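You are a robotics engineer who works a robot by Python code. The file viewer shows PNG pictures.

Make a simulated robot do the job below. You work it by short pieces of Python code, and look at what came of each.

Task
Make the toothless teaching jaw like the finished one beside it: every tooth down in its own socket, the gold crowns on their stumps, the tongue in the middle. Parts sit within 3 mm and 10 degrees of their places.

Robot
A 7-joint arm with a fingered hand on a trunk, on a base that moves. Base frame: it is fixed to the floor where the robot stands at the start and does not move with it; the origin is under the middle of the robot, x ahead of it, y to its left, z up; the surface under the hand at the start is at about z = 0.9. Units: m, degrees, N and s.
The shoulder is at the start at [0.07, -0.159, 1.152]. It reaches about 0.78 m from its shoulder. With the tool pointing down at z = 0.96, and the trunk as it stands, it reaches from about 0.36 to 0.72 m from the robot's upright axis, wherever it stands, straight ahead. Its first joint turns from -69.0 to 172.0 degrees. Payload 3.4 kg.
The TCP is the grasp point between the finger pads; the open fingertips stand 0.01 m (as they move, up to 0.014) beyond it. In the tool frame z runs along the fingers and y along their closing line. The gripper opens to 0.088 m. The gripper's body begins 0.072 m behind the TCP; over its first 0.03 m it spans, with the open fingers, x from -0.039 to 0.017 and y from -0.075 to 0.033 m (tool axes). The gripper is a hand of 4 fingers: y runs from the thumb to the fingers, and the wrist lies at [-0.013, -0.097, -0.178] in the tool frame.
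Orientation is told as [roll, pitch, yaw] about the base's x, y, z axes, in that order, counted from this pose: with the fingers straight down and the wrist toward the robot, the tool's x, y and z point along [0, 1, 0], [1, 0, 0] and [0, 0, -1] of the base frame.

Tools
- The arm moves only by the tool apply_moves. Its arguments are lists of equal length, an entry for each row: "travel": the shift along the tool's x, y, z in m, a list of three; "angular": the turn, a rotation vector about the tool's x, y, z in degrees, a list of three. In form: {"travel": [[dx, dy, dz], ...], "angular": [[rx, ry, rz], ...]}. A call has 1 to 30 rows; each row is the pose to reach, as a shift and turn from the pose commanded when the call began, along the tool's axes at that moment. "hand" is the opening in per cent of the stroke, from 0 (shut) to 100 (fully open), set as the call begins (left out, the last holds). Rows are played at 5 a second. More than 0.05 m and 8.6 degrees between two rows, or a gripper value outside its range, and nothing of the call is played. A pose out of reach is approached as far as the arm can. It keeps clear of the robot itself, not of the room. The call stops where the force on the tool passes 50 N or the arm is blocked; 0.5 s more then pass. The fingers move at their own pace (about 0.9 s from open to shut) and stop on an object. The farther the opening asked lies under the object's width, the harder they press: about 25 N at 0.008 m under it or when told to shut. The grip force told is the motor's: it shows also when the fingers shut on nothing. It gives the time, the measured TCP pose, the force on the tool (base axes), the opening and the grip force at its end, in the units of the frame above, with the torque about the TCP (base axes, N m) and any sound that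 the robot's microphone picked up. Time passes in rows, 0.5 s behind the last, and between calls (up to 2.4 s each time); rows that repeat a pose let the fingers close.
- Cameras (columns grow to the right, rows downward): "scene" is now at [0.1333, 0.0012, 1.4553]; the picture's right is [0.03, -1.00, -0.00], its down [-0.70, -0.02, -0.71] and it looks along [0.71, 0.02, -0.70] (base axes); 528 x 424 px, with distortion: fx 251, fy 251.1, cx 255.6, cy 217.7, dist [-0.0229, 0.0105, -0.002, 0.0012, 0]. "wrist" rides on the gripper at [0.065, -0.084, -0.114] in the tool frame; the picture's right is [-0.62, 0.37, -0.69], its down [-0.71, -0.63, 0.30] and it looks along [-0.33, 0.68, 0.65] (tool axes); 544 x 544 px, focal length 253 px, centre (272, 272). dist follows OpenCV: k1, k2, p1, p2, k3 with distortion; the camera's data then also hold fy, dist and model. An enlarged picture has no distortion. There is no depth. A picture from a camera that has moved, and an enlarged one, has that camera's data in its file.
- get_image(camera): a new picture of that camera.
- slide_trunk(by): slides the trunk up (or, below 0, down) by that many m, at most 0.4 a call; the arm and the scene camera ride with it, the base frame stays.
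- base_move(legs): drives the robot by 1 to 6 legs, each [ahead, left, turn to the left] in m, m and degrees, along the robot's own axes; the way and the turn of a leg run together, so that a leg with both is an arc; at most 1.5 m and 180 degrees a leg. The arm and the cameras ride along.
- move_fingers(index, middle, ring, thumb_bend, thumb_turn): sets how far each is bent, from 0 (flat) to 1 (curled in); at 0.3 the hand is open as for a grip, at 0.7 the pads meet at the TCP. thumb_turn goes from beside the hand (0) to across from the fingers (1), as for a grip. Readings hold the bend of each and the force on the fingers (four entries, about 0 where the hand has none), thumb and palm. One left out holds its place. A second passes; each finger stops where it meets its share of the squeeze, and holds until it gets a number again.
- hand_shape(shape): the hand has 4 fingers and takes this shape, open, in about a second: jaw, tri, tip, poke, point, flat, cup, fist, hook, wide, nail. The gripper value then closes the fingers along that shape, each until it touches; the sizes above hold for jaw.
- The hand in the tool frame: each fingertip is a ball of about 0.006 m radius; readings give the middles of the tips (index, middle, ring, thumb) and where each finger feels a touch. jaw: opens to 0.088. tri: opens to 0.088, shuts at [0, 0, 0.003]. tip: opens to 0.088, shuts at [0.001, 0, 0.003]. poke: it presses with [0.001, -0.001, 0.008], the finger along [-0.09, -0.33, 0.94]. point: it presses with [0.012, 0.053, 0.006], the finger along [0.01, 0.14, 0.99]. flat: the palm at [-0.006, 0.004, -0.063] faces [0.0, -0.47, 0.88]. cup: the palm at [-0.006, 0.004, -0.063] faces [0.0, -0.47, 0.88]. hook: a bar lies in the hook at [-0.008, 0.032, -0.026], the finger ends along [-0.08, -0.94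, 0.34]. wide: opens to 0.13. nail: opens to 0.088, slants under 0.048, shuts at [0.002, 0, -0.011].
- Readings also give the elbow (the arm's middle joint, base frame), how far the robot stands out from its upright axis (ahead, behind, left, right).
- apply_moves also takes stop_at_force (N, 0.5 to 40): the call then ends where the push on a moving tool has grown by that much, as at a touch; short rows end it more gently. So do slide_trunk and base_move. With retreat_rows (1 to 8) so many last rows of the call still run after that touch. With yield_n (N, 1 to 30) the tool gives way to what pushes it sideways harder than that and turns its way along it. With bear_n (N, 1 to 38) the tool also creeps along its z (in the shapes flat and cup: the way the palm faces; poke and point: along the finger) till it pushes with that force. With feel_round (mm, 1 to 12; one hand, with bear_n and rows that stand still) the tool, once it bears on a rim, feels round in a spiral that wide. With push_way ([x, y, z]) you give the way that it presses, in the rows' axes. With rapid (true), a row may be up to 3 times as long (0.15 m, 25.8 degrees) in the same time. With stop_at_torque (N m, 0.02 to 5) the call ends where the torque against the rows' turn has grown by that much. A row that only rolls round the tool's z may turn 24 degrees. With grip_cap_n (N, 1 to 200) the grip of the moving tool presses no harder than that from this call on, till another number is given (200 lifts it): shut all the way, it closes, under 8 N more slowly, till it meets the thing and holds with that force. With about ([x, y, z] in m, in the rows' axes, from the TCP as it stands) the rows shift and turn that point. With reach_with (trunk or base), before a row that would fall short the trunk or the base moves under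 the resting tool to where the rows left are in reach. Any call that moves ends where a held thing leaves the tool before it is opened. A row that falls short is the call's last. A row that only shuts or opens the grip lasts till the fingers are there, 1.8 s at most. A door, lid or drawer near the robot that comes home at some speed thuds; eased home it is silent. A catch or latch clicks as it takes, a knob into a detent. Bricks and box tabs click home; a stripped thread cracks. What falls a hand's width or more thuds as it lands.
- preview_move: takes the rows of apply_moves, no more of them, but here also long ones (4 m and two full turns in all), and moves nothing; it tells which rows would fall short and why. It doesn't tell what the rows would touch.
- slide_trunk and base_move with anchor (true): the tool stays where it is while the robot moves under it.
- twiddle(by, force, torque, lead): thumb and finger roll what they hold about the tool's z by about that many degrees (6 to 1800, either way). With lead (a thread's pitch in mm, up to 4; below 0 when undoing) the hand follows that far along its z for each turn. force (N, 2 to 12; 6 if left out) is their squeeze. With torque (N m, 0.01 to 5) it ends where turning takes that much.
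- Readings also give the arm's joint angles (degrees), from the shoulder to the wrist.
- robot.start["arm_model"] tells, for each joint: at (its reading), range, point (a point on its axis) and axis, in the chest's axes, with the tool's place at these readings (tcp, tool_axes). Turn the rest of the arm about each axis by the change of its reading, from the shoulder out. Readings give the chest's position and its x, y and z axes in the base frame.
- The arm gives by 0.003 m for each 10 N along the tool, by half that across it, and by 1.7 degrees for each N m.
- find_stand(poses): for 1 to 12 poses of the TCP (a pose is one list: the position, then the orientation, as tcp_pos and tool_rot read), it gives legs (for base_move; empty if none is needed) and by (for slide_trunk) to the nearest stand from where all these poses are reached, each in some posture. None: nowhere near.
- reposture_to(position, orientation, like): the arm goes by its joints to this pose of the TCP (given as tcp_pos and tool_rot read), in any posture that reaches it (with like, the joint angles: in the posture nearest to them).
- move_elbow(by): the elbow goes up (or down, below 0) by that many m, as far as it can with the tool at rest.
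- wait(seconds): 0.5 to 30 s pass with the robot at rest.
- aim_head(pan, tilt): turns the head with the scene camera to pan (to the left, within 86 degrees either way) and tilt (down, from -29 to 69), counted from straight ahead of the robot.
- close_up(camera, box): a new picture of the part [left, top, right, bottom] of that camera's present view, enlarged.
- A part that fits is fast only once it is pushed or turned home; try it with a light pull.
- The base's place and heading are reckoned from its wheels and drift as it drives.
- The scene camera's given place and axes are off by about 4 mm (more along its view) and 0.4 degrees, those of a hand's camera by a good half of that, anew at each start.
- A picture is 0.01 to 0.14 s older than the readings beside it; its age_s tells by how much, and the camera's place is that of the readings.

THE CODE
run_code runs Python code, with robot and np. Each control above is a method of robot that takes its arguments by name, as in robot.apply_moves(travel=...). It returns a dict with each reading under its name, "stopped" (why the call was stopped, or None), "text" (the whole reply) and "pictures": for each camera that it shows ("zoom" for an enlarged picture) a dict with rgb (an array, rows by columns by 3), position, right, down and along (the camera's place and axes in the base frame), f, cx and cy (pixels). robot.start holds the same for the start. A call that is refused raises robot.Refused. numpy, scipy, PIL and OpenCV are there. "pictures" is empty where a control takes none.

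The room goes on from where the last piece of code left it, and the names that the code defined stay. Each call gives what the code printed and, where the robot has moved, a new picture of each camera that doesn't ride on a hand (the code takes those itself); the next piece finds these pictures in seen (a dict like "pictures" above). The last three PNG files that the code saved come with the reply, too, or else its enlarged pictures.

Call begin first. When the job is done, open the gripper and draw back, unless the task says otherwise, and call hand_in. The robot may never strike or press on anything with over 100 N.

Request:
begin()

```text
The code runs in /workdir/runs/start0.
t: 0.0
tcp_pos: [0.5432, -0.0818, 1.1529]
tool_rot: [0.0, 0.0, -0.1]
wrist_force: [0.5, -0.3, 0.2]
moment: [-0.01, -0.01, -0.03]
grip_width: 0.0874
grip_force: 0.1
shape: jaw
bend: [0.3, 0.3, 0.3, 0.3, 0.97]
finger forces: [0.1, 0.0, 0.0, 0.1, 0.0, 0.1]
fingertips: [[0.0046, 0.0491, 0.0019], [-0.0098, 0.0498, 0.0031], [-0.0231, 0.0498, -0.0004], [0.0002, -0.0498, 0.0008]]
joint angles: [164.6, 1.4, 12.7, 97.3, -20.5, -32.7, 24.2]
elbow: [0.1724, -0.1575, 1.4142]
trunk travel left (down, up): [-0.775, 0.065]
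robot x, y, heading: [0.0025, 0.0001, 0.1]
stands out: [0.607, 0.225, 0.226, 0.226]
chest position: [0.0002, -0.001, 1.151]
chest axes: [[1.0, 0.0, -0.0005], [0.0, 1.0, 0.0007], [0.0005, -0.0007, 1.0]]
head pan, tilt: [1.6, 44.5]
at 0 s; pictures: scene
```

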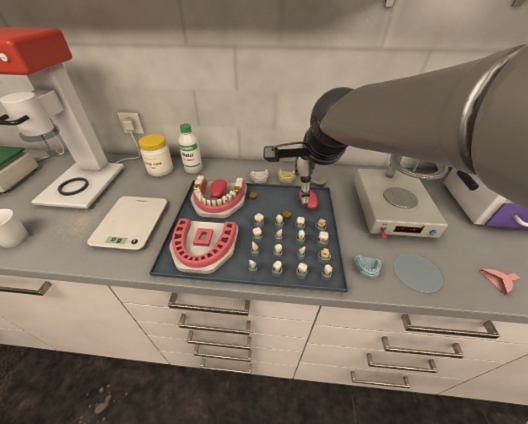

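```python
import numpy as np
from PIL import Image
print(robot.start.keys())
print(robot.start['arm_model'])
def save(p,name):
    Image.fromarray(np.asarray(p['rgb']).astype(np.uint8)).save(name)
r=robot.close_up(camera='scene',box=[140,160,360,300])
print(r['text']); p=r['pictures']['zoom']; print({k:v for k,v in p.items() if k!='rgb'},p['rgb'].shape)
save(p,'a.png')
r=robot.get_image(camera='wrist'); print(r['text']); p=r['pictures']['wrist'];save(p,'b.png'); print({k:v for k,v in p.items() if k!='rgb'},p['rgb'].shape)
```

```text
dict_keys(['stopped', 'text', 't', 'tcp_pos', 'tool_rot', 'wrist_force', 'moment', 'grip_width', 'grip_force', 'shape', 'bend', 'finger forces', 'fingertips', 'joint angles', 'elbow', 'trunk travel left (down, up)', 'robot x, y, heading', 'stands out', 'chest position', 'chest axes', 'head pan, tilt', 'pictures', 'arm_model'])
{'at': [164.55, 1.36, 12.72, 97.33, -20.46, -32.69, 24.23], 'range': [[-66.0, 170.0], [-23.0, 147.0], [-147.0, 147.0], [2.0, 144.0], [-164.0, 164.0], [-115.0, 115.0], [-172.0, 172.0]], 'point': [[0.0695, -0.0913, 0.0004], [0.0695, -0.158, 0.0004], [0.0918, -0.1599, 0.0813], [0.1707, -0.1581, 0.2627], [0.2659, -0.1373, 0.254], [0.4448, -0.0933, 0.1794], [0.4779, -0.0934, 0.1355]], 'axis': [[0.0, -1.0, 0.0007], [0.964, -0.0002, -0.2659], [0.2659, -0.023, 0.9637], [-0.2062, 0.9752, 0.0801], [0.9001, 0.2211, -0.3754], [0.3273, -0.9119, 0.2476], [0.6022, -0.0006, -0.7984]], 'slides': [False, False, False, False, False, False, False], 'tcp': [0.5417, -0.0808, 0.0016], 'tool_axes': [[0.0004, 1.0, -0.0005], [1.0, -0.0004, 0.0004], [0.0004, -0.0005, -1.0]]}
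2.38 times; it has an f, cx and cy of its own
{'position': array([1.3330e-01, 1.2000e-03, 1.4553e+00]), 'right': array([ 2.730e-02, -9.996e-01, -7.000e-04]), 'down': array([-0.701 , -0.0186, -0.7129]), 'along': array([ 0.7126,  0.02  , -0.7013]), 'f': 597.8, 'cx': 277.9, 'cy': 182.2, 'age_s': 0.05} (425, 528, 3)
taken
{'position': array([ 0.459 , -0.0182,  1.2677]), 'right': array([ 0.3684, -0.6203,  0.6924]), 'down': array([-0.6316, -0.7136, -0.3032]), 'along': array([ 0.6822, -0.3256, -0.6547]), 'f': 252.6, 'cx': 272.0, 'cy': 272.0, 'age_s': 0.052} (544, 544, 3)
at 0 s; pictures: a.png, b.png
```

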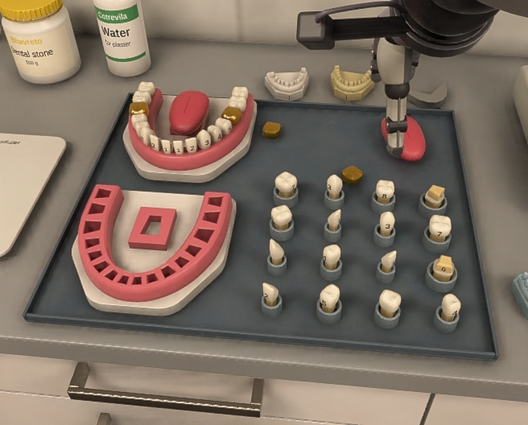

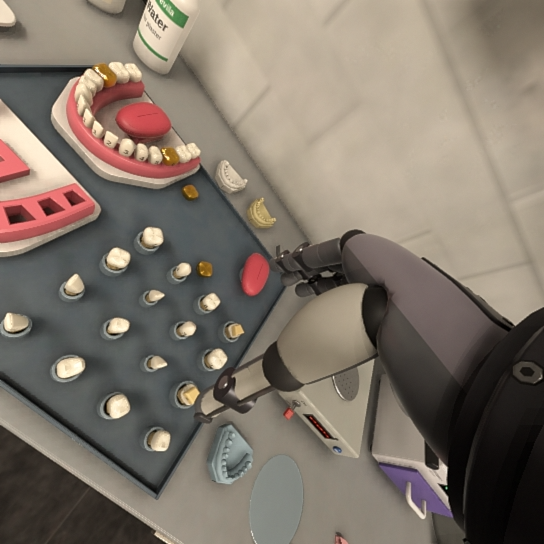

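```python
def zoom(cam,box,name,scale=2):
    r=robot.close_up(camera=cam,box=[int(b) for b in box]); p=r['pictures']['zoom']
    im=Image.fromarray(np.asarray(p['rgb']).astype(np.uint8))
    if scale!=1: im=im.resize((int(im.width*scale),int(im.height*scale)),Image.LANCZOS)
    im.save(name); return p
z1=zoom('scene',[180,166,260,226],'a.png')
z2=zoom('scene',[162,210,250,280],'b.png')
z3=zoom('scene',[244,205,342,285],'c.png')
```

```text
at 0 s; pictures: a.png, b.png, c.png
```

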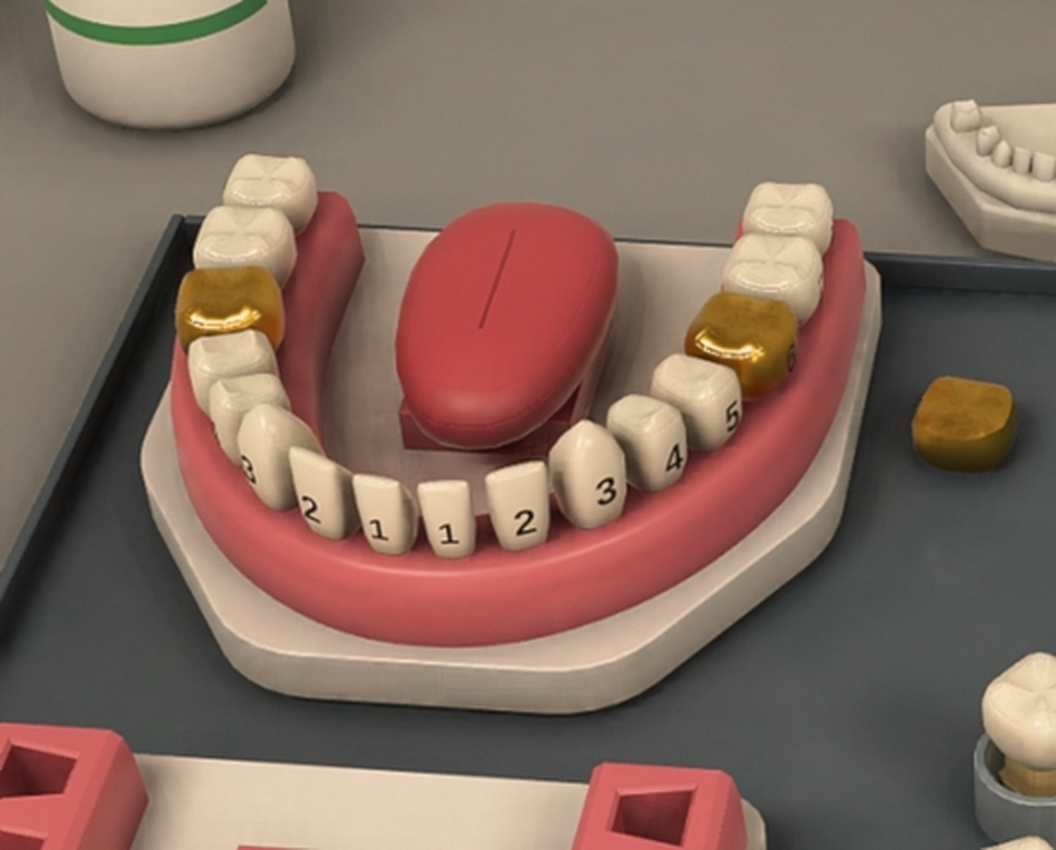

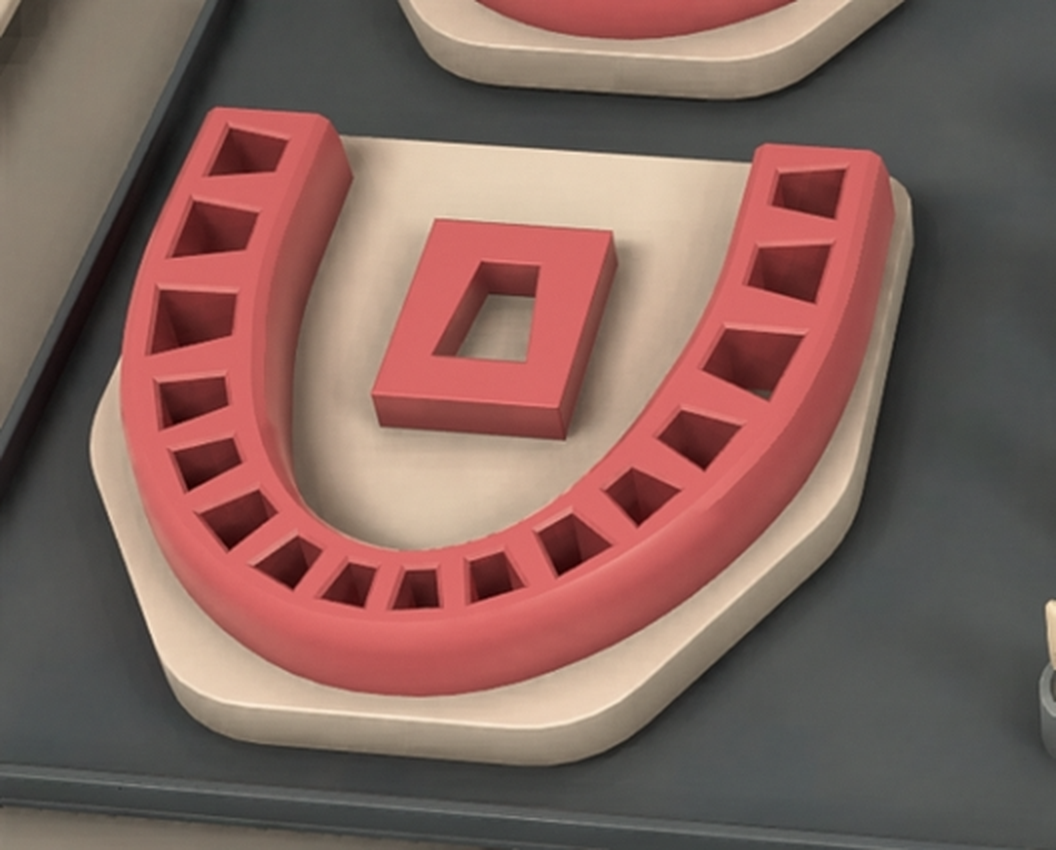

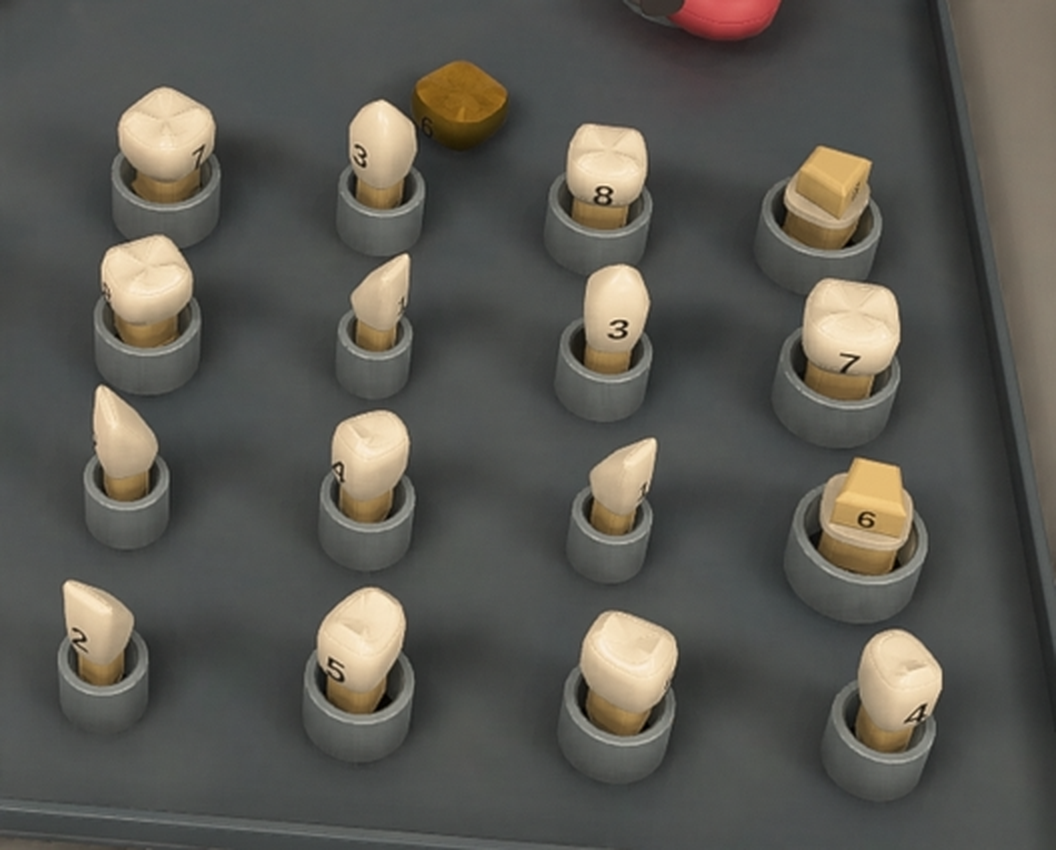

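```python
import cv2, pickle, time, os
from scipy.spatial.transform import Rotation as Rot, Slerp
from scipy.optimize import least_squares
np.set_printoptions(precision=4,suppress=True,linewidth=160)
R0=np.array([[0,1,0],[1,0,0],[0,0,-1.]]).T
def RR(rpy): return Rot.from_euler('xyz',rpy,degrees=True).as_matrix()@R0
def RPY(R): return Rot.from_matrix(R@R0.T).as_euler('xyz',degrees=True)
def Rz(a): return Rot.from_euler('z',a,degrees=True).as_matrix()
def ray(p,u,v):
    d=np.array(p['along'])+(u-p['cx'])/p['f']*np.array(p['right'])+(v-p['cy'])/p['f']*np.array(p['down']); return d/np.linalg.norm(d)
def onz(p,u,v,z):
    d=ray(p,u,v); o=np.array(p['position']); return o+d*(z-o[2])/d[2]
for nm,(p,u,v,z) in dict(j8l=(z2,248,152,.93),j8r=(z2,810,192,.93),j1=(z2,385,587,.93),t11=(z3,166,130,.94),t14=(z3,835,170,.94),t41=(z3,100,600,.94),t44=(z3,900,660,.94),c1=(z1,965,410,.91),c2=(z3,462,95,.91)).items():
    print(nm,onz(p,u/2,v/2,z))
AM=robot.start['arm_model']
q0=np.array(AM['at']); AX=np.array(AM['axis']); AX/=np.linalg.norm(AX,axis=1)[:,None]; PT=np.array(AM['point']); RG=np.array(AM['range'])
def fk(q,allp=False):
    R=np.eye(3); t=np.zeros(3); pts=[]
    for i in range(7):
        pts.append(R@PT[i]+t)
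        Ri=Rot.from_rotvec(AX[i]*np.radians(q[i]-q0[i])).as_matrix()
        t=R@(PT[i]-Ri@PT[i])+t; R=R@Ri
    p=R@np.array(AM['tcp'])+t; Rt=R@np.array(AM['tool_axes']).T
    return (p,Rt,pts) if allp else (p,Rt)
def ik(p,R,qi,w=1e-4):
    def f(q):
        a,B=fk(q); m=(q-RG.mean(1))/(RG[:,1]-RG[:,0])*2
        return np.r_[a-p,0.2*Rot.from_matrix(B@R.T).as_rotvec(),w*10*m**3]
    s=least_squares(f,np.clip(qi,RG[:,0]+1,RG[:,1]-1),bounds=(RG[:,0],RG[:,1]),max_nfev=60)
    return s.x,np.linalg.norm(s.fun[:6])
for bx,by,cz in [(0,0,1.151),(0.08,0.17,1.151)]:
  print('base',bx,by,cz)
  for P,yaws in [((0.58,0.21,0.95),[-100,-45,0]),((0.58,0.08,0.95),[0,45,100]),((0.52,-0.17,0.95),[-70,0,70]),((0.63,0.0,0.95),[-70,0,70]),((0.73,-0.14,0.92),[0,90]),((0.74,0.02,0.92),[0,90])]:
    for y in yaws:
        q,e=ik(np.array(P)-[bx,by,cz],RR([0,0,y]),q0)
        print(P,y,np.round(q),round(e,4))
```

```text
j8l [0.642  0.2306 0.93  ]
j8r [0.6321 0.091  0.93  ]
j1 [0.5128 0.1703 0.93  ]
t11 [0.6588 0.0062 0.94  ]
t14 [ 0.6481 -0.1767  0.94  ]
t41 [0.5007 0.0189 0.94  ]
t44 [ 0.4889 -0.1659  0.94  ]
c1 [0.7981 0.0283 0.91  ]
c2 [ 0.7066 -0.0812  0.91  ]
base 0 0 1.151
(0.58, 0.21, 0.95) -100 [  89.  -23.   90.   34. -109. -104.  152.] 0.094
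(0.58, 0.21, 0.95) -45 [  87.  -23.   90.   40. -129.  -92.  106.] 0.0374
(0.58, 0.21, 0.95) 0 [  96.  -17.   73.   48. -109.  -66.   74.] 0.0
(0.58, 0.08, 0.95) 0 [123.  -5.  38.  81. -85. -39.  86.] 0.0
(0.58, 0.08, 0.95) 45 [118.   7.  42.  78. -50. -22.   4.] 0.0
(0.58, 0.08, 0.95) 100 [ 95.   3.  69.  38. -34. -69. -77.] 0.0
(0.52, -0.17, 0.95) -70 [135.   7.  19. 100. -72. -58. 130.] 0.0
(0.52, -0.17, 0.95) 0 [146.   8.   0. 115.  21.   7. -29.] 0.0
(0.52, -0.17, 0.95) 70 [117.  54.  48.  91. -40. -47. -60.] 0.0
(0.63, 0.0, 0.95) -70 [ 95. -15.  54.  25. -89. -91. 108.] 0.0
(0.63, 0.0, 0.95) 0 [124.  -4.  23.  76. -65. -25.  66.] 0.0
(0.63, 0.0, 0.95) 70 [103.  14.  53.  49. -25. -50. -59.] 0.0
(0.73, -0.14, 0.92) 0 [ 97.  10.  41.  31. -55. -37.  18.] 0.0
(0.73, -0.14, 0.92) 90 [ 88.  12.  62.  11. -26. -70. -98.] 0.074
(0.74, 0.02, 0.92) 0 [ 90. -16.   4.  11. -19. -40.  25.] 0.019
(0.74, 0.02, 0.92) 90 [ 87.  -2.  69.  11. -33. -61. -87.] 0.082
base 0.08 0.17 1.151
(0.58, 0.21, 0.95) -100 [112. -14.  45.  59. -57. -98. 155.] 0.0
(0.58, 0.21, 0.95) -45 [119.  -0.  53.  92. -89. -78. 130.] 0.0
(0.58, 0.21, 0.95) 0 [ 129.    8.   44.  108. -105.  -46.  105.] 0.0001
(0.58, 0.08, 0.95) 0 [146.   4.  13. 119.  56.  17. -54.] 0.0001
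(0.58, 0.08, 0.95) 45 [129.  44.  36. 111. -75. -23.   7.] 0.0
(0.58, 0.08, 0.95) 100 [108.  42.  59.  85. -37. -61. -79.] 0.0
(0.52, -0.17, 0.95) -70 [146.   2. -17. 119. -75. -23. 126.] 0.0
(0.52, -0.17, 0.95) 0 [150.  13. -33. 120. -79.  26.  53.] 0.0
(0.52, -0.17, 0.95) 70 [118.  83.  54.  89. -51. -69. -74.] 0.0
(0.63, 0.0, 0.95) -70 [132.   3.  16.  91. -66. -57. 124.] 0.0
(0.63, 0.0, 0.95) 0 [142.   7.   0. 107.  37.   3. -44.] 0.0
(0.63, 0.0, 0.95) 70 [111.  49.  52.  81. -38. -50. -63.] 0.0
(0.73, -0.14, 0.92) 0 [115.  38.  26.  65. -52. -24.   8.] 0.0
(0.73, -0.14, 0.92) 90 [  90.   27.   43.   11.   -9.  -84. -112.] 0.0498
(0.74, 0.02, 0.92) 0 [118.  15.  20.  72. -64. -20.  44.] 0.0
(0.74, 0.02, 0.92) 90 [  89.   12.   41.   11.   -4.  -80. -100.] 0.0262
at 0 s; pictures: none, as the robot has not moved
```

```python
r=robot.base_move(legs=[[0.08,0.16,0]]); print(r['text'])
r=robot.hand_shape(shape='tip'); print(r['text'])
r=robot.get_image(camera='wrist'); save(r['pictures']['wrist'],'b.png')
```

```text
t: 1.7
tcp_pos: [0.6214, 0.078, 1.1535]
tool_rot: [0.1, 0.0, -0.1]
wrist_force: [-0.4, -0.6, 0.5]
moment: [0.02, -0.02, -0.01]
grip_width: 0.0874
grip_force: 0.1
shape: jaw
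bend: [0.3, 0.3, 0.3, 0.3, 0.97]
finger forces: [0.0, 0.1, 0.0, 0.0, 0.0, 0.0]
fingertips: [[0.0046, 0.0491, 0.0019], [-0.0098, 0.0498, 0.0031], [-0.0231, 0.0498, -0.0004], [0.0002, -0.0498, 0.0008]]
joint angles: [164.6, 1.4, 12.7, 97.4, -20.4, -32.7, 24.2]
elbow: [0.2489, 0.0034, 1.4124]
trunk travel left (down, up): [-0.775, 0.065]
robot x, y, heading: [0.0785, 0.1602, 0.0]
stands out: [0.605, 0.248, 0.257, 0.256]
chest position: [0.0786, 0.1596, 1.1529]
chest axes: [[1.0, 0.0002, 0.0006], [-0.0002, 1.0, 0.0026], [-0.0006, -0.0026, 1.0]]
head pan, tilt: [1.5, 44.5]
t: 2.6
tcp_pos: [0.6231, 0.0783, 1.153]
tool_rot: [0.0, 0.1, -0.1]
wrist_force: [0.6, -0.3, -1.0]
moment: [-0.03, 0.0, 0.01]
grip_width: 0.0862
grip_force: 0.1
shape: tip
bend: [0.31, 0.9, 0.93, 0.33, 0.97]
finger forces: [0.0, 0.1, 0.1, 0.0, 0.0, 0.1]
fingertips: [[0.0007, 0.048, 0.0021], [-0.0078, -0.0028, -0.0352], [-0.021, -0.0056, -0.0423], [0.0002, -0.0498, 0.0008]]
joint angles: [164.6, 1.4, 12.7, 97.4, -20.4, -32.7, 24.2]
elbow: [0.2489, 0.0034, 1.4124]
trunk travel left (down, up): [-0.775, 0.065]
robot x, y, heading: [0.0786, 0.1604, 0.0]
stands out: [0.598, 0.248, 0.257, 0.256]
chest position: [0.0803, 0.1615, 1.1515]
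chest axes: [[1.0, 0.0003, -0.0005], [-0.0003, 1.0, 0.0007], [0.0005, -0.0007, 1.0]]
head pan, tilt: [1.6, 44.5]
at 3 s; pictures: scene, b.png
```

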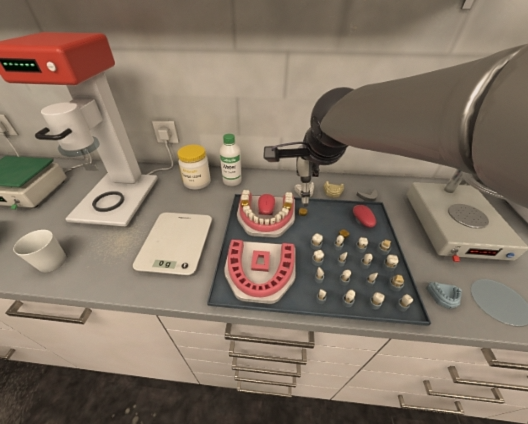

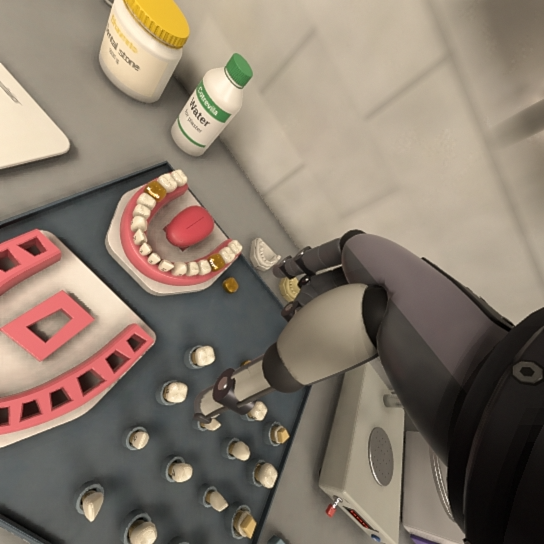

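```python
S={}
def upd(r):
    S['r']=r; S['p']=np.array(r['tcp_pos']); S['R']=RR(r['tool_rot']); return r
def brief(r):
    return f"t={r['t']} p={r['tcp_pos']} rot={r['tool_rot']} F={r['wrist_force']} w={r['grip_width']} gf={r['grip_force']} q={r['joint angles']} trunk={r['trunk travel left (down, up)'][1]} stop={r['stopped']}"
for i in range(4):
    r=upd(robot.wait(seconds=0.5)); print(brief(r), r['chest position'])
    g=robot.get_image(camera='wrist'); p=g['pictures']['wrist']; print(p['position'],p['along'], list(g.keys()))
S['cp']=S['p'].copy(); S['cR']=RR([0,0,0])
def rows_to(p,R,step=0.04,astep=7.5,start=None):
    p0,Ra=start if start is not None else (S['cp'],S['cR'])
    rv=Rot.from_matrix(Ra.T@R).as_rotvec()
    n=max(1,int(np.ceil(np.linalg.norm(p-p0)/step)),int(np.ceil(np.degrees(np.linalg.norm(rv))/astep)))
    return [(p0+(p-p0)*k/n, Ra@Rot.from_rotvec(rv*k/n).as_matrix()) for k in range(1,n+1)]
def play(poses,**kw):
    r=None
    while poses:
        ch,poses=poses[:30],poses[30:]
        tr=[(S['cR'].T@(p-S['cp'])).tolist() for p,R in ch]
        an=[np.degrees(Rot.from_matrix(S['cR'].T@R).as_rotvec()).tolist() for p,R in ch]
        r=upd(robot.apply_moves(travel=tr,angular=an,**kw))
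        if r['stopped'] or 'bear_n' in kw:
            S['cp']=S['p'].copy(); S['cR']=S['R'].copy(); break
        S['cp'],S['cR']=ch[-1][0].copy(),ch[-1][1].copy()
    return r
def go(p,R,step=0.04,astep=7.5,hold=1,**kw):
    if np.ndim(R)==0: R=RR([0,0,R])
    elif np.ndim(R)==1: R=RR(R)
    p=np.array(p,float)
    rows=rows_to(p,R,step,astep)
    return play(rows+[rows[-1]]*hold,**kw)
r=go([0.58,0.13,1.08],0); print(r['text'])
r=robot.get_image(camera='wrist'); save(r['pictures']['wrist'],'b.png')
```

```text
t=3.1 p=[0.6231, 0.0784, 1.153] rot=[0.0, 0.1, -0.1] F=[-0.1, -0.1, -0.9] w=0.0862 gf=0.0 q=[164.6, 1.4, 12.7, 97.4, -20.4, -32.7, 24.2] trunk=0.065 stop=None [0.0804, 0.1615, 1.1515]
[0.5394 0.1449 1.267 ] [ 0.6828 -0.3245 -0.6546] ['stopped', 'text', 'taken', 'pictures']
t=3.6 p=[0.6231, 0.0784, 1.153] rot=[0.0, 0.1, -0.1] F=[0.7, 0.1, 0.1] w=0.0862 gf=0.0 q=[164.6, 1.4, 12.7, 97.4, -20.4, -32.7, 24.2] trunk=0.065 stop=None [0.0804, 0.1615, 1.1515]
[0.5394 0.1448 1.267 ] [ 0.6827 -0.3245 -0.6547] ['stopped', 'text', 'taken', 'pictures']
t=4.1 p=[0.6231, 0.0784, 1.153] rot=[0.0, 0.1, -0.1] F=[0.9, 0.1, -0.9] w=0.0862 gf=0.1 q=[164.6, 1.4, 12.7, 97.4, -20.4, -32.7, 24.2] trunk=0.065 stop=None [0.0803, 0.1615, 1.1515]
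[0.5394 0.1448 1.267 ] [ 0.6827 -0.3244 -0.6547] ['stopped', 'text', 'taken', 'pictures']
t=4.6 p=[0.6231, 0.0784, 1.153] rot=[0.0, 0.1, -0.1] F=[0.1, 0.3, 0.5] w=0.0862 gf=0.2 q=[164.6, 1.4, 12.7, 97.4, -20.4, -32.7, 24.2] trunk=0.065 stop=None [0.0803, 0.1615, 1.1515]
[0.5394 0.1448 1.267 ] [ 0.6828 -0.3245 -0.6547] ['stopped', 'text', 'taken', 'pictures']
t: 6.7
tcp_pos: [0.5777, 0.1325, 1.0809]
tool_rot: [0.0, 0.0, -0.1]
wrist_force: [-0.9, -0.8, 0.1]
moment: [-0.02, 0.01, 0.02]
grip_width: 0.0862
grip_force: 0.0
shape: tip
bend: [0.31, 0.93, 0.95, 0.3, 0.97]
finger forces: [0.0, 0.0, 0.0, 0.1, 0.0, 0.0]
fingertips: [[0.0007, 0.048, 0.0021], [-0.0082, -0.0028, -0.0403], [-0.0208, -0.0061, -0.0468], [0.0002, -0.0498, 0.0008]]
joint angles: [148.6, 23.3, 42.9, 112.5, -83.1, -48.1, 78.1]
elbow: [0.3041, -0.0897, 1.3662]
joints allow a turn about the tool's z of: [150.0, -170.0]
trunk travel left (down, up): [-0.775, 0.065]
robot x, y, heading: [0.0786, 0.1604, 0.0]
stands out: [0.553, 0.248, 0.257, 0.323]
chest position: [0.0804, 0.1617, 1.1517]
chest axes: [[1.0, 0.0002, -0.0005], [-0.0002, 1.0, 0.0005], [0.0005, -0.0005, 1.0]]
head pan, tilt: [1.6, 44.5]
at 7 s; pictures: scene, b.png
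```

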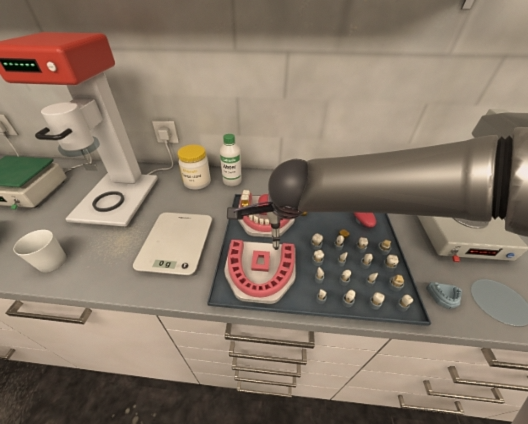

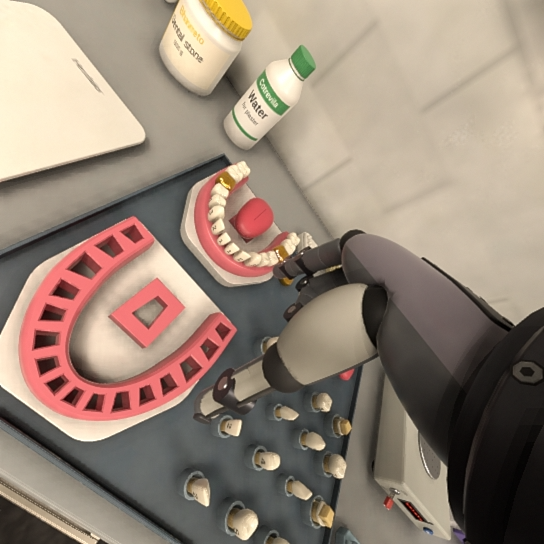

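```python
t0=time.time()
for box in ([0,200,180,380],[100,200,280,380],[100,200,190,290]):
    r=robot.close_up(camera='wrist',box=box); p=r['pictures']['zoom']; print(r['text'],{k:v for k,v in p.items() if k!='rgb'},p['rgb'].shape)
print(time.time()-t0)
p=robot.get_image(camera='wrist')['pictures']['wrist']; print({k:v for k,v in p.items() if k!='rgb'})
p=zoom('wrist',[0,200,250,450],'a.png')
p=zoom('wrist',[170,220,380,430],'b.png')
```

```text
3.02 times; it has an f, cx and cy of its own {'position': array([0.4931, 0.197 , 1.1945]), 'right': array([ 0.3676, -0.6208,  0.6926]), 'down': array([-0.6305, -0.7137, -0.305 ]), 'along': array([ 0.6835, -0.3245, -0.6538]), 'f': 763.4, 'cx': 822.0, 'cy': 217.6, 'age_s': 0.026} (544, 544, 3)
3.02 times; it has an f, cx and cy of its own {'position': array([0.4931, 0.197 , 1.1945]), 'right': array([ 0.3676, -0.6208,  0.6926]), 'down': array([-0.6305, -0.7137, -0.305 ]), 'along': array([ 0.6835, -0.3245, -0.6538]), 'f': 763.4, 'cx': 519.8, 'cy': 217.6, 'age_s': 0.026} (544, 544, 3)
6.04 times; it has an f, cx and cy of its own {'position': array([0.4931, 0.197 , 1.1945]), 'right': array([ 0.3676, -0.6208,  0.6926]), 'down': array([-0.6305, -0.7137, -0.305 ]), 'along': array([ 0.6835, -0.3245, -0.6538]), 'f': 1526.9, 'cx': 1039.6, 'cy': 435.2, 'age_s': 0.026} (544, 544, 3)
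1.344496726989746
{'position': array([0.4931, 0.197 , 1.1945]), 'right': array([ 0.3676, -0.6208,  0.6926]), 'down': array([-0.6305, -0.7137, -0.305 ]), 'along': array([ 0.6835, -0.3245, -0.6538]), 'f': 252.6, 'cx': 272.0, 'cy': 272.0, 'age_s': 0.026}
at 7 s; pictures: a.png, b.png
```

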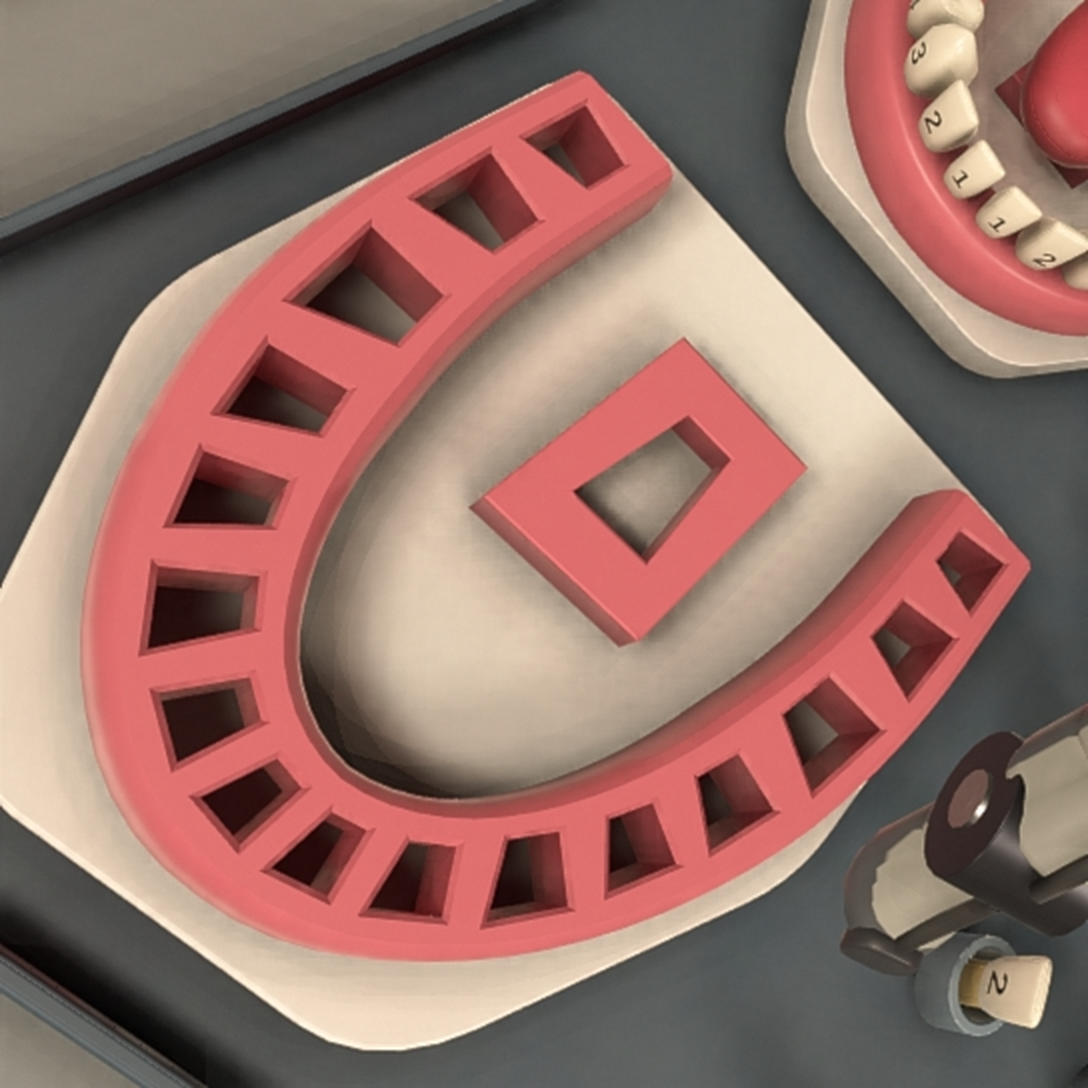

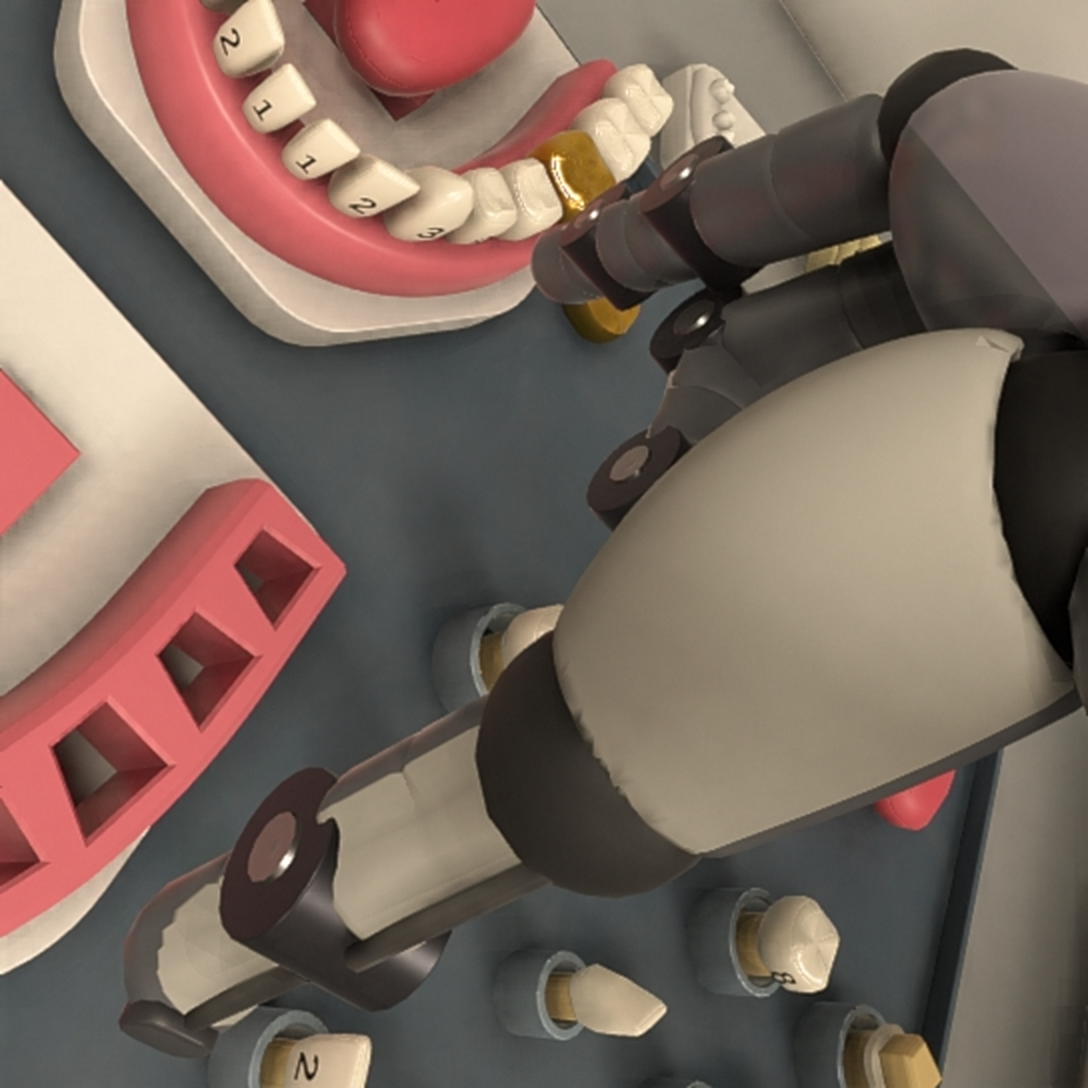

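```python
def camR(p):
    M=np.array([p['right'],p['down'],p['along']]).T
    U,_,Vt=np.linalg.svd(M); return U@Vt
def proj(p,P):
    X=(np.atleast_2d(P)-np.array(p['position']))@camR(p)
    return np.c_[X[:,0]/X[:,2]*p['f']+p['cx'],X[:,1]/X[:,2]*p['f']+p['cy']]
def hires(box,k=4):
    n=544/k; n=int(round(n)); s=544/n
    l,t,rr,b=box; l=int(max(0,np.floor(l))); t=int(max(0,np.floor(t))); rr=min(544,rr); b=min(544,b)
    nx=int(np.ceil((rr-l)/n)); ny=int(np.ceil((b-t)/n))
    l=max(0,min(l-int((nx*n-(rr-l))//2),544-nx*n)); t=max(0,min(t-int((ny*n-(b-t))//2),544-ny*n))
    rows=[];p0=None
    for j in range(ny):
        row=[]
        for i in range(nx):
            p=robot.close_up(camera='wrist',box=[l+i*n,t+j*n,l+(i+1)*n,t+(j+1)*n])['pictures']['zoom']
            if p0 is None:p0=dict(p)
            row.append(np.asarray(p['rgb']))
        rows.append(np.concatenate(row,1))
    p0['rgb']=np.concatenate(rows,0).astype(np.uint8); p0['r']={k:v for k,v in S['r'].items() if k not in('pictures','text')}; p0['cp']=S['cp'].copy(); p0['cR']=S['cR'].copy()
    return p0
def look(P,k=4,m=5):
    p=robot.get_image(camera='wrist')['pictures']['wrist']
    uv=proj(p,P); lo=uv.min(0)-m; hi=uv.max(0)+m
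    return hires([lo[0],lo[1],hi[0],hi[1]],k)
def ortho(p,x0,x1,y0,y1,z,res=0.0002):
    # picture up = +x, picture left = +y
    h=int(round((x1-x0)/res)); w=int(round((y1-y0)/res))
    X=x1-(np.arange(h)+.5)*res; Y=y1-(np.arange(w)+.5)*res
    G=np.stack(np.broadcast_arrays(X[:,None],Y[None,:],z),-1).reshape(-1,3)
    uv=(proj(p,G)-0.5).astype(np.float32).reshape(h,w,2)
    return cv2.remap(np.asarray(p['rgb']),uv[...,0],uv[...,1],cv2.INTER_CUBIC)
def sv(a,name): Image.fromarray(a).save(name)
JB=np.array([[x,y,0.935] for x in (0.50,0.65) for y in (0.085,0.24)])
CAMP=np.array([0.065,-0.084,-0.114])
V=[]
V.append(look(JB))
def view_at(cam_xy,z,yaw):
    R=RR([0,0,yaw]); c=R@CAMP
    return np.array([cam_xy[0]-c[0],cam_xy[1]-c[1],z]),R
C=np.array([0.575,0.16])
for yaw,z,d in [(0,1.03,0.08),(-35,1.03,0.07),(-70,1.04,0.05),(-95,1.03,0.05),(35,1.03,0.07),(70,1.04,0.07),(95,1.03,0.07)]:
    dirv=(Rz(yaw)@np.array([0.9,0.0,0]))[:2]
    P,R=view_at(C-d*dirv,z,yaw)
    r=go(P,R,hold=3); print(P,brief(r))
    V.append(look(JB))
sv(np.concatenate([np.concatenate([ortho(v,0.48,0.67,0.065,0.255,0.935,0.0005) for v in V[i:i+4]],1) for i in (0,4)],0),'a.png')
for v in V:
    R=RR(v['r']['tool_rot']); print(v['r']['tcp_pos']-v['cp'], R.T@(v['position']-v['r']['tcp_pos']), v['cR'].T@(v['position']-v['cp']))
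```

```text
[0.587 0.095 1.03 ] t=8.5 p=[0.5858, 0.0982, 1.0313] rot=[0.0, 0.1, -0.1] F=[-0.4, -0.1, -0.9] w=0.0862 gf=0.0 q=[145.4, 26.1, 36.1, 115.8, -93.7, -42.2, 83.3] trunk=0.065 stop=None
[0.5549 0.0947 1.03  ] t=10.1 p=[0.5533, 0.0971, 1.0312] rot=[0.1, 0.1, -34.9] F=[-0.1, 0.7, -0.2] w=0.0862 gf=0.1 q=[148.4, 13.7, 37.8, 116.5, -82.3, -59.9, 116.1] trunk=0.065 stop=None
[0.5273 0.1011 1.04  ] t=11.8 p=[0.5259, 0.1041, 1.0403] rot=[-0.3, 0.1, -69.9] F=[-0.4, -0.3, 1.0] w=0.0862 gf=0.2 q=[146.9, 4.4, 40.4, 106.8, -61.1, -77.5, 136.6] trunk=0.065 stop=None
[0.5068 0.1268 1.03  ] t=13.6 p=[0.5052, 0.1291, 1.0317] rot=[-0.1, 0.3, -95.3] F=[-0.3, 0.6, 0.6] w=0.0862 gf=0.0 q=[143.0, -3.3, 40.2, 97.5, -45.2, -86.1, 153.5] trunk=0.065 stop=None
[0.6295 0.1188 1.03  ] t=17.9 p=[0.6283, 0.1209, 1.0312] rot=[0.4, 0.0, 34.8] F=[-0.3, 0.9, -0.2] w=0.0862 gf=0.0 q=[129.4, 34.7, 48.5, 99.6, -73.3, -35.4, 21.7] trunk=0.065 stop=None
[0.6433 0.1575 1.04  ] t=19.6 p=[0.6414, 0.1582, 1.04] rot=[0.1, -0.1, 70.1] F=[0.7, 0.3, -1.0] w=0.0862 gf=0.1 q=[111.3, 31.0, 69.5, 78.7, -50.5, -52.7, -34.0] trunk=0.065 stop=None
[0.6379 0.1866 1.03  ] t=21.1 p=[0.6381, 0.1887, 1.0305] rot=[0.2, -0.2, 95.4] F=[0.1, 0.6, 0.1] w=0.0862 gf=0.1 q=[102.8, 21.1, 78.2, 61.8, -43.9, -69.9, -61.8] trunk=0.065 stop=None
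[-0.0023  0.0025  0.0009] [ 0.0644 -0.0847 -0.1136] [ 0.067  -0.0869 -0.1145]
[-0.0012  0.0032  0.0013] [ 0.0642 -0.0856 -0.1139] [ 0.0675 -0.0865 -0.1153]
[-0.0016  0.0024  0.0012] [ 0.0636 -0.0839 -0.1143] [ 0.0643 -0.0865 -0.1158]
[-0.0014  0.003   0.0003] [ 0.0651 -0.0834 -0.1157] [ 0.0653 -0.0866 -0.1158]
[-0.0016  0.0023  0.0017] [ 0.065  -0.0842 -0.113 ] [ 0.0638 -0.0854 -0.115 ]
[-0.0012  0.0021  0.0012] [ 0.0635 -0.0845 -0.1143] [ 0.0654 -0.084  -0.1159]
[-0.0019  0.0007  0.    ] [ 0.0644 -0.0836 -0.1147] [ 0.0661 -0.0839 -0.1147]
[0.0002 0.0021 0.0005] [ 0.0641 -0.0848 -0.1143] [ 0.0627 -0.0835 -0.1147]
at 21 s; pictures: scene, a.png
```

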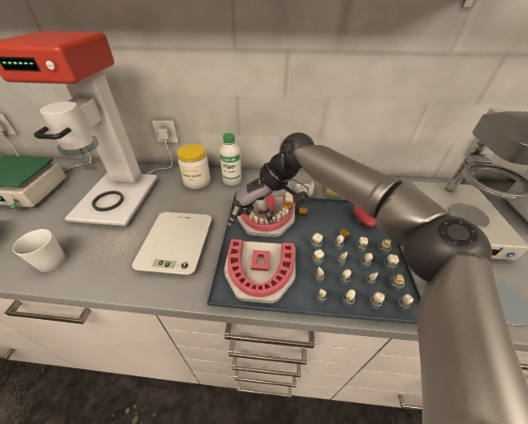

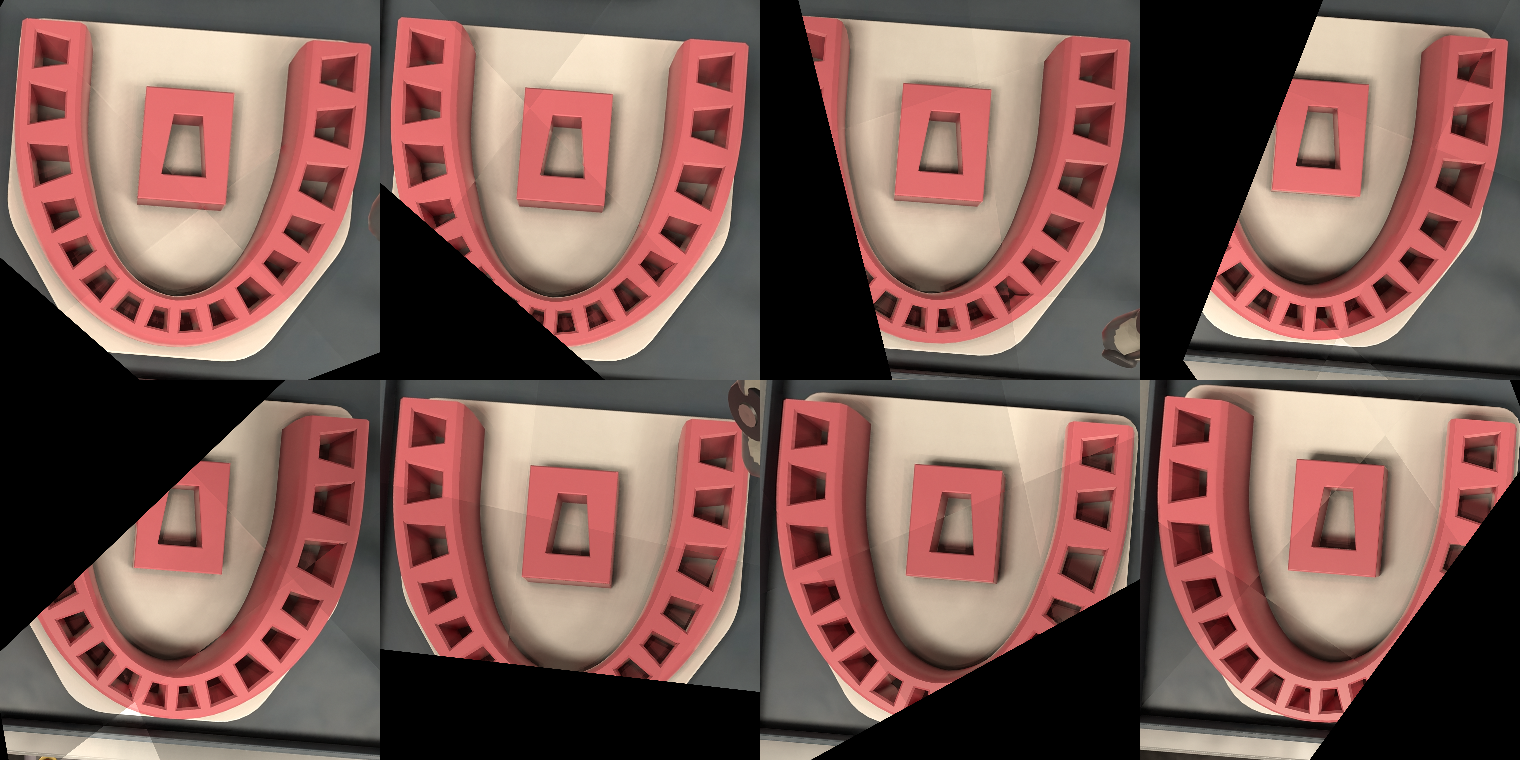

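```python
r=go([0.62,0.11,1.05],10,hold=3); print(brief(r))
V.append(look(JB))
o=ortho(V[-1],0.49,0.66,0.07,0.25,0.945,0.00013); sv(o,'a.png'); print(o.shape)
o=ortho(V[4],0.49,0.57,0.11,0.21,0.945,0.00008); sv(o,'b.png')
```

```text
t=24.2 p=[0.6184, 0.1118, 1.0503] rot=[0.3, 0.1, 9.7] F=[-0.1, 0.3, -0.5] w=0.0862 gf=0.1 q=[142.2, 25.5, 38.3, 105.6, -82.7, -37.9, 61.6] trunk=0.065 stop=None
(1308, 1385, 3)
at 24 s; pictures: scene, a.png, b.png
```

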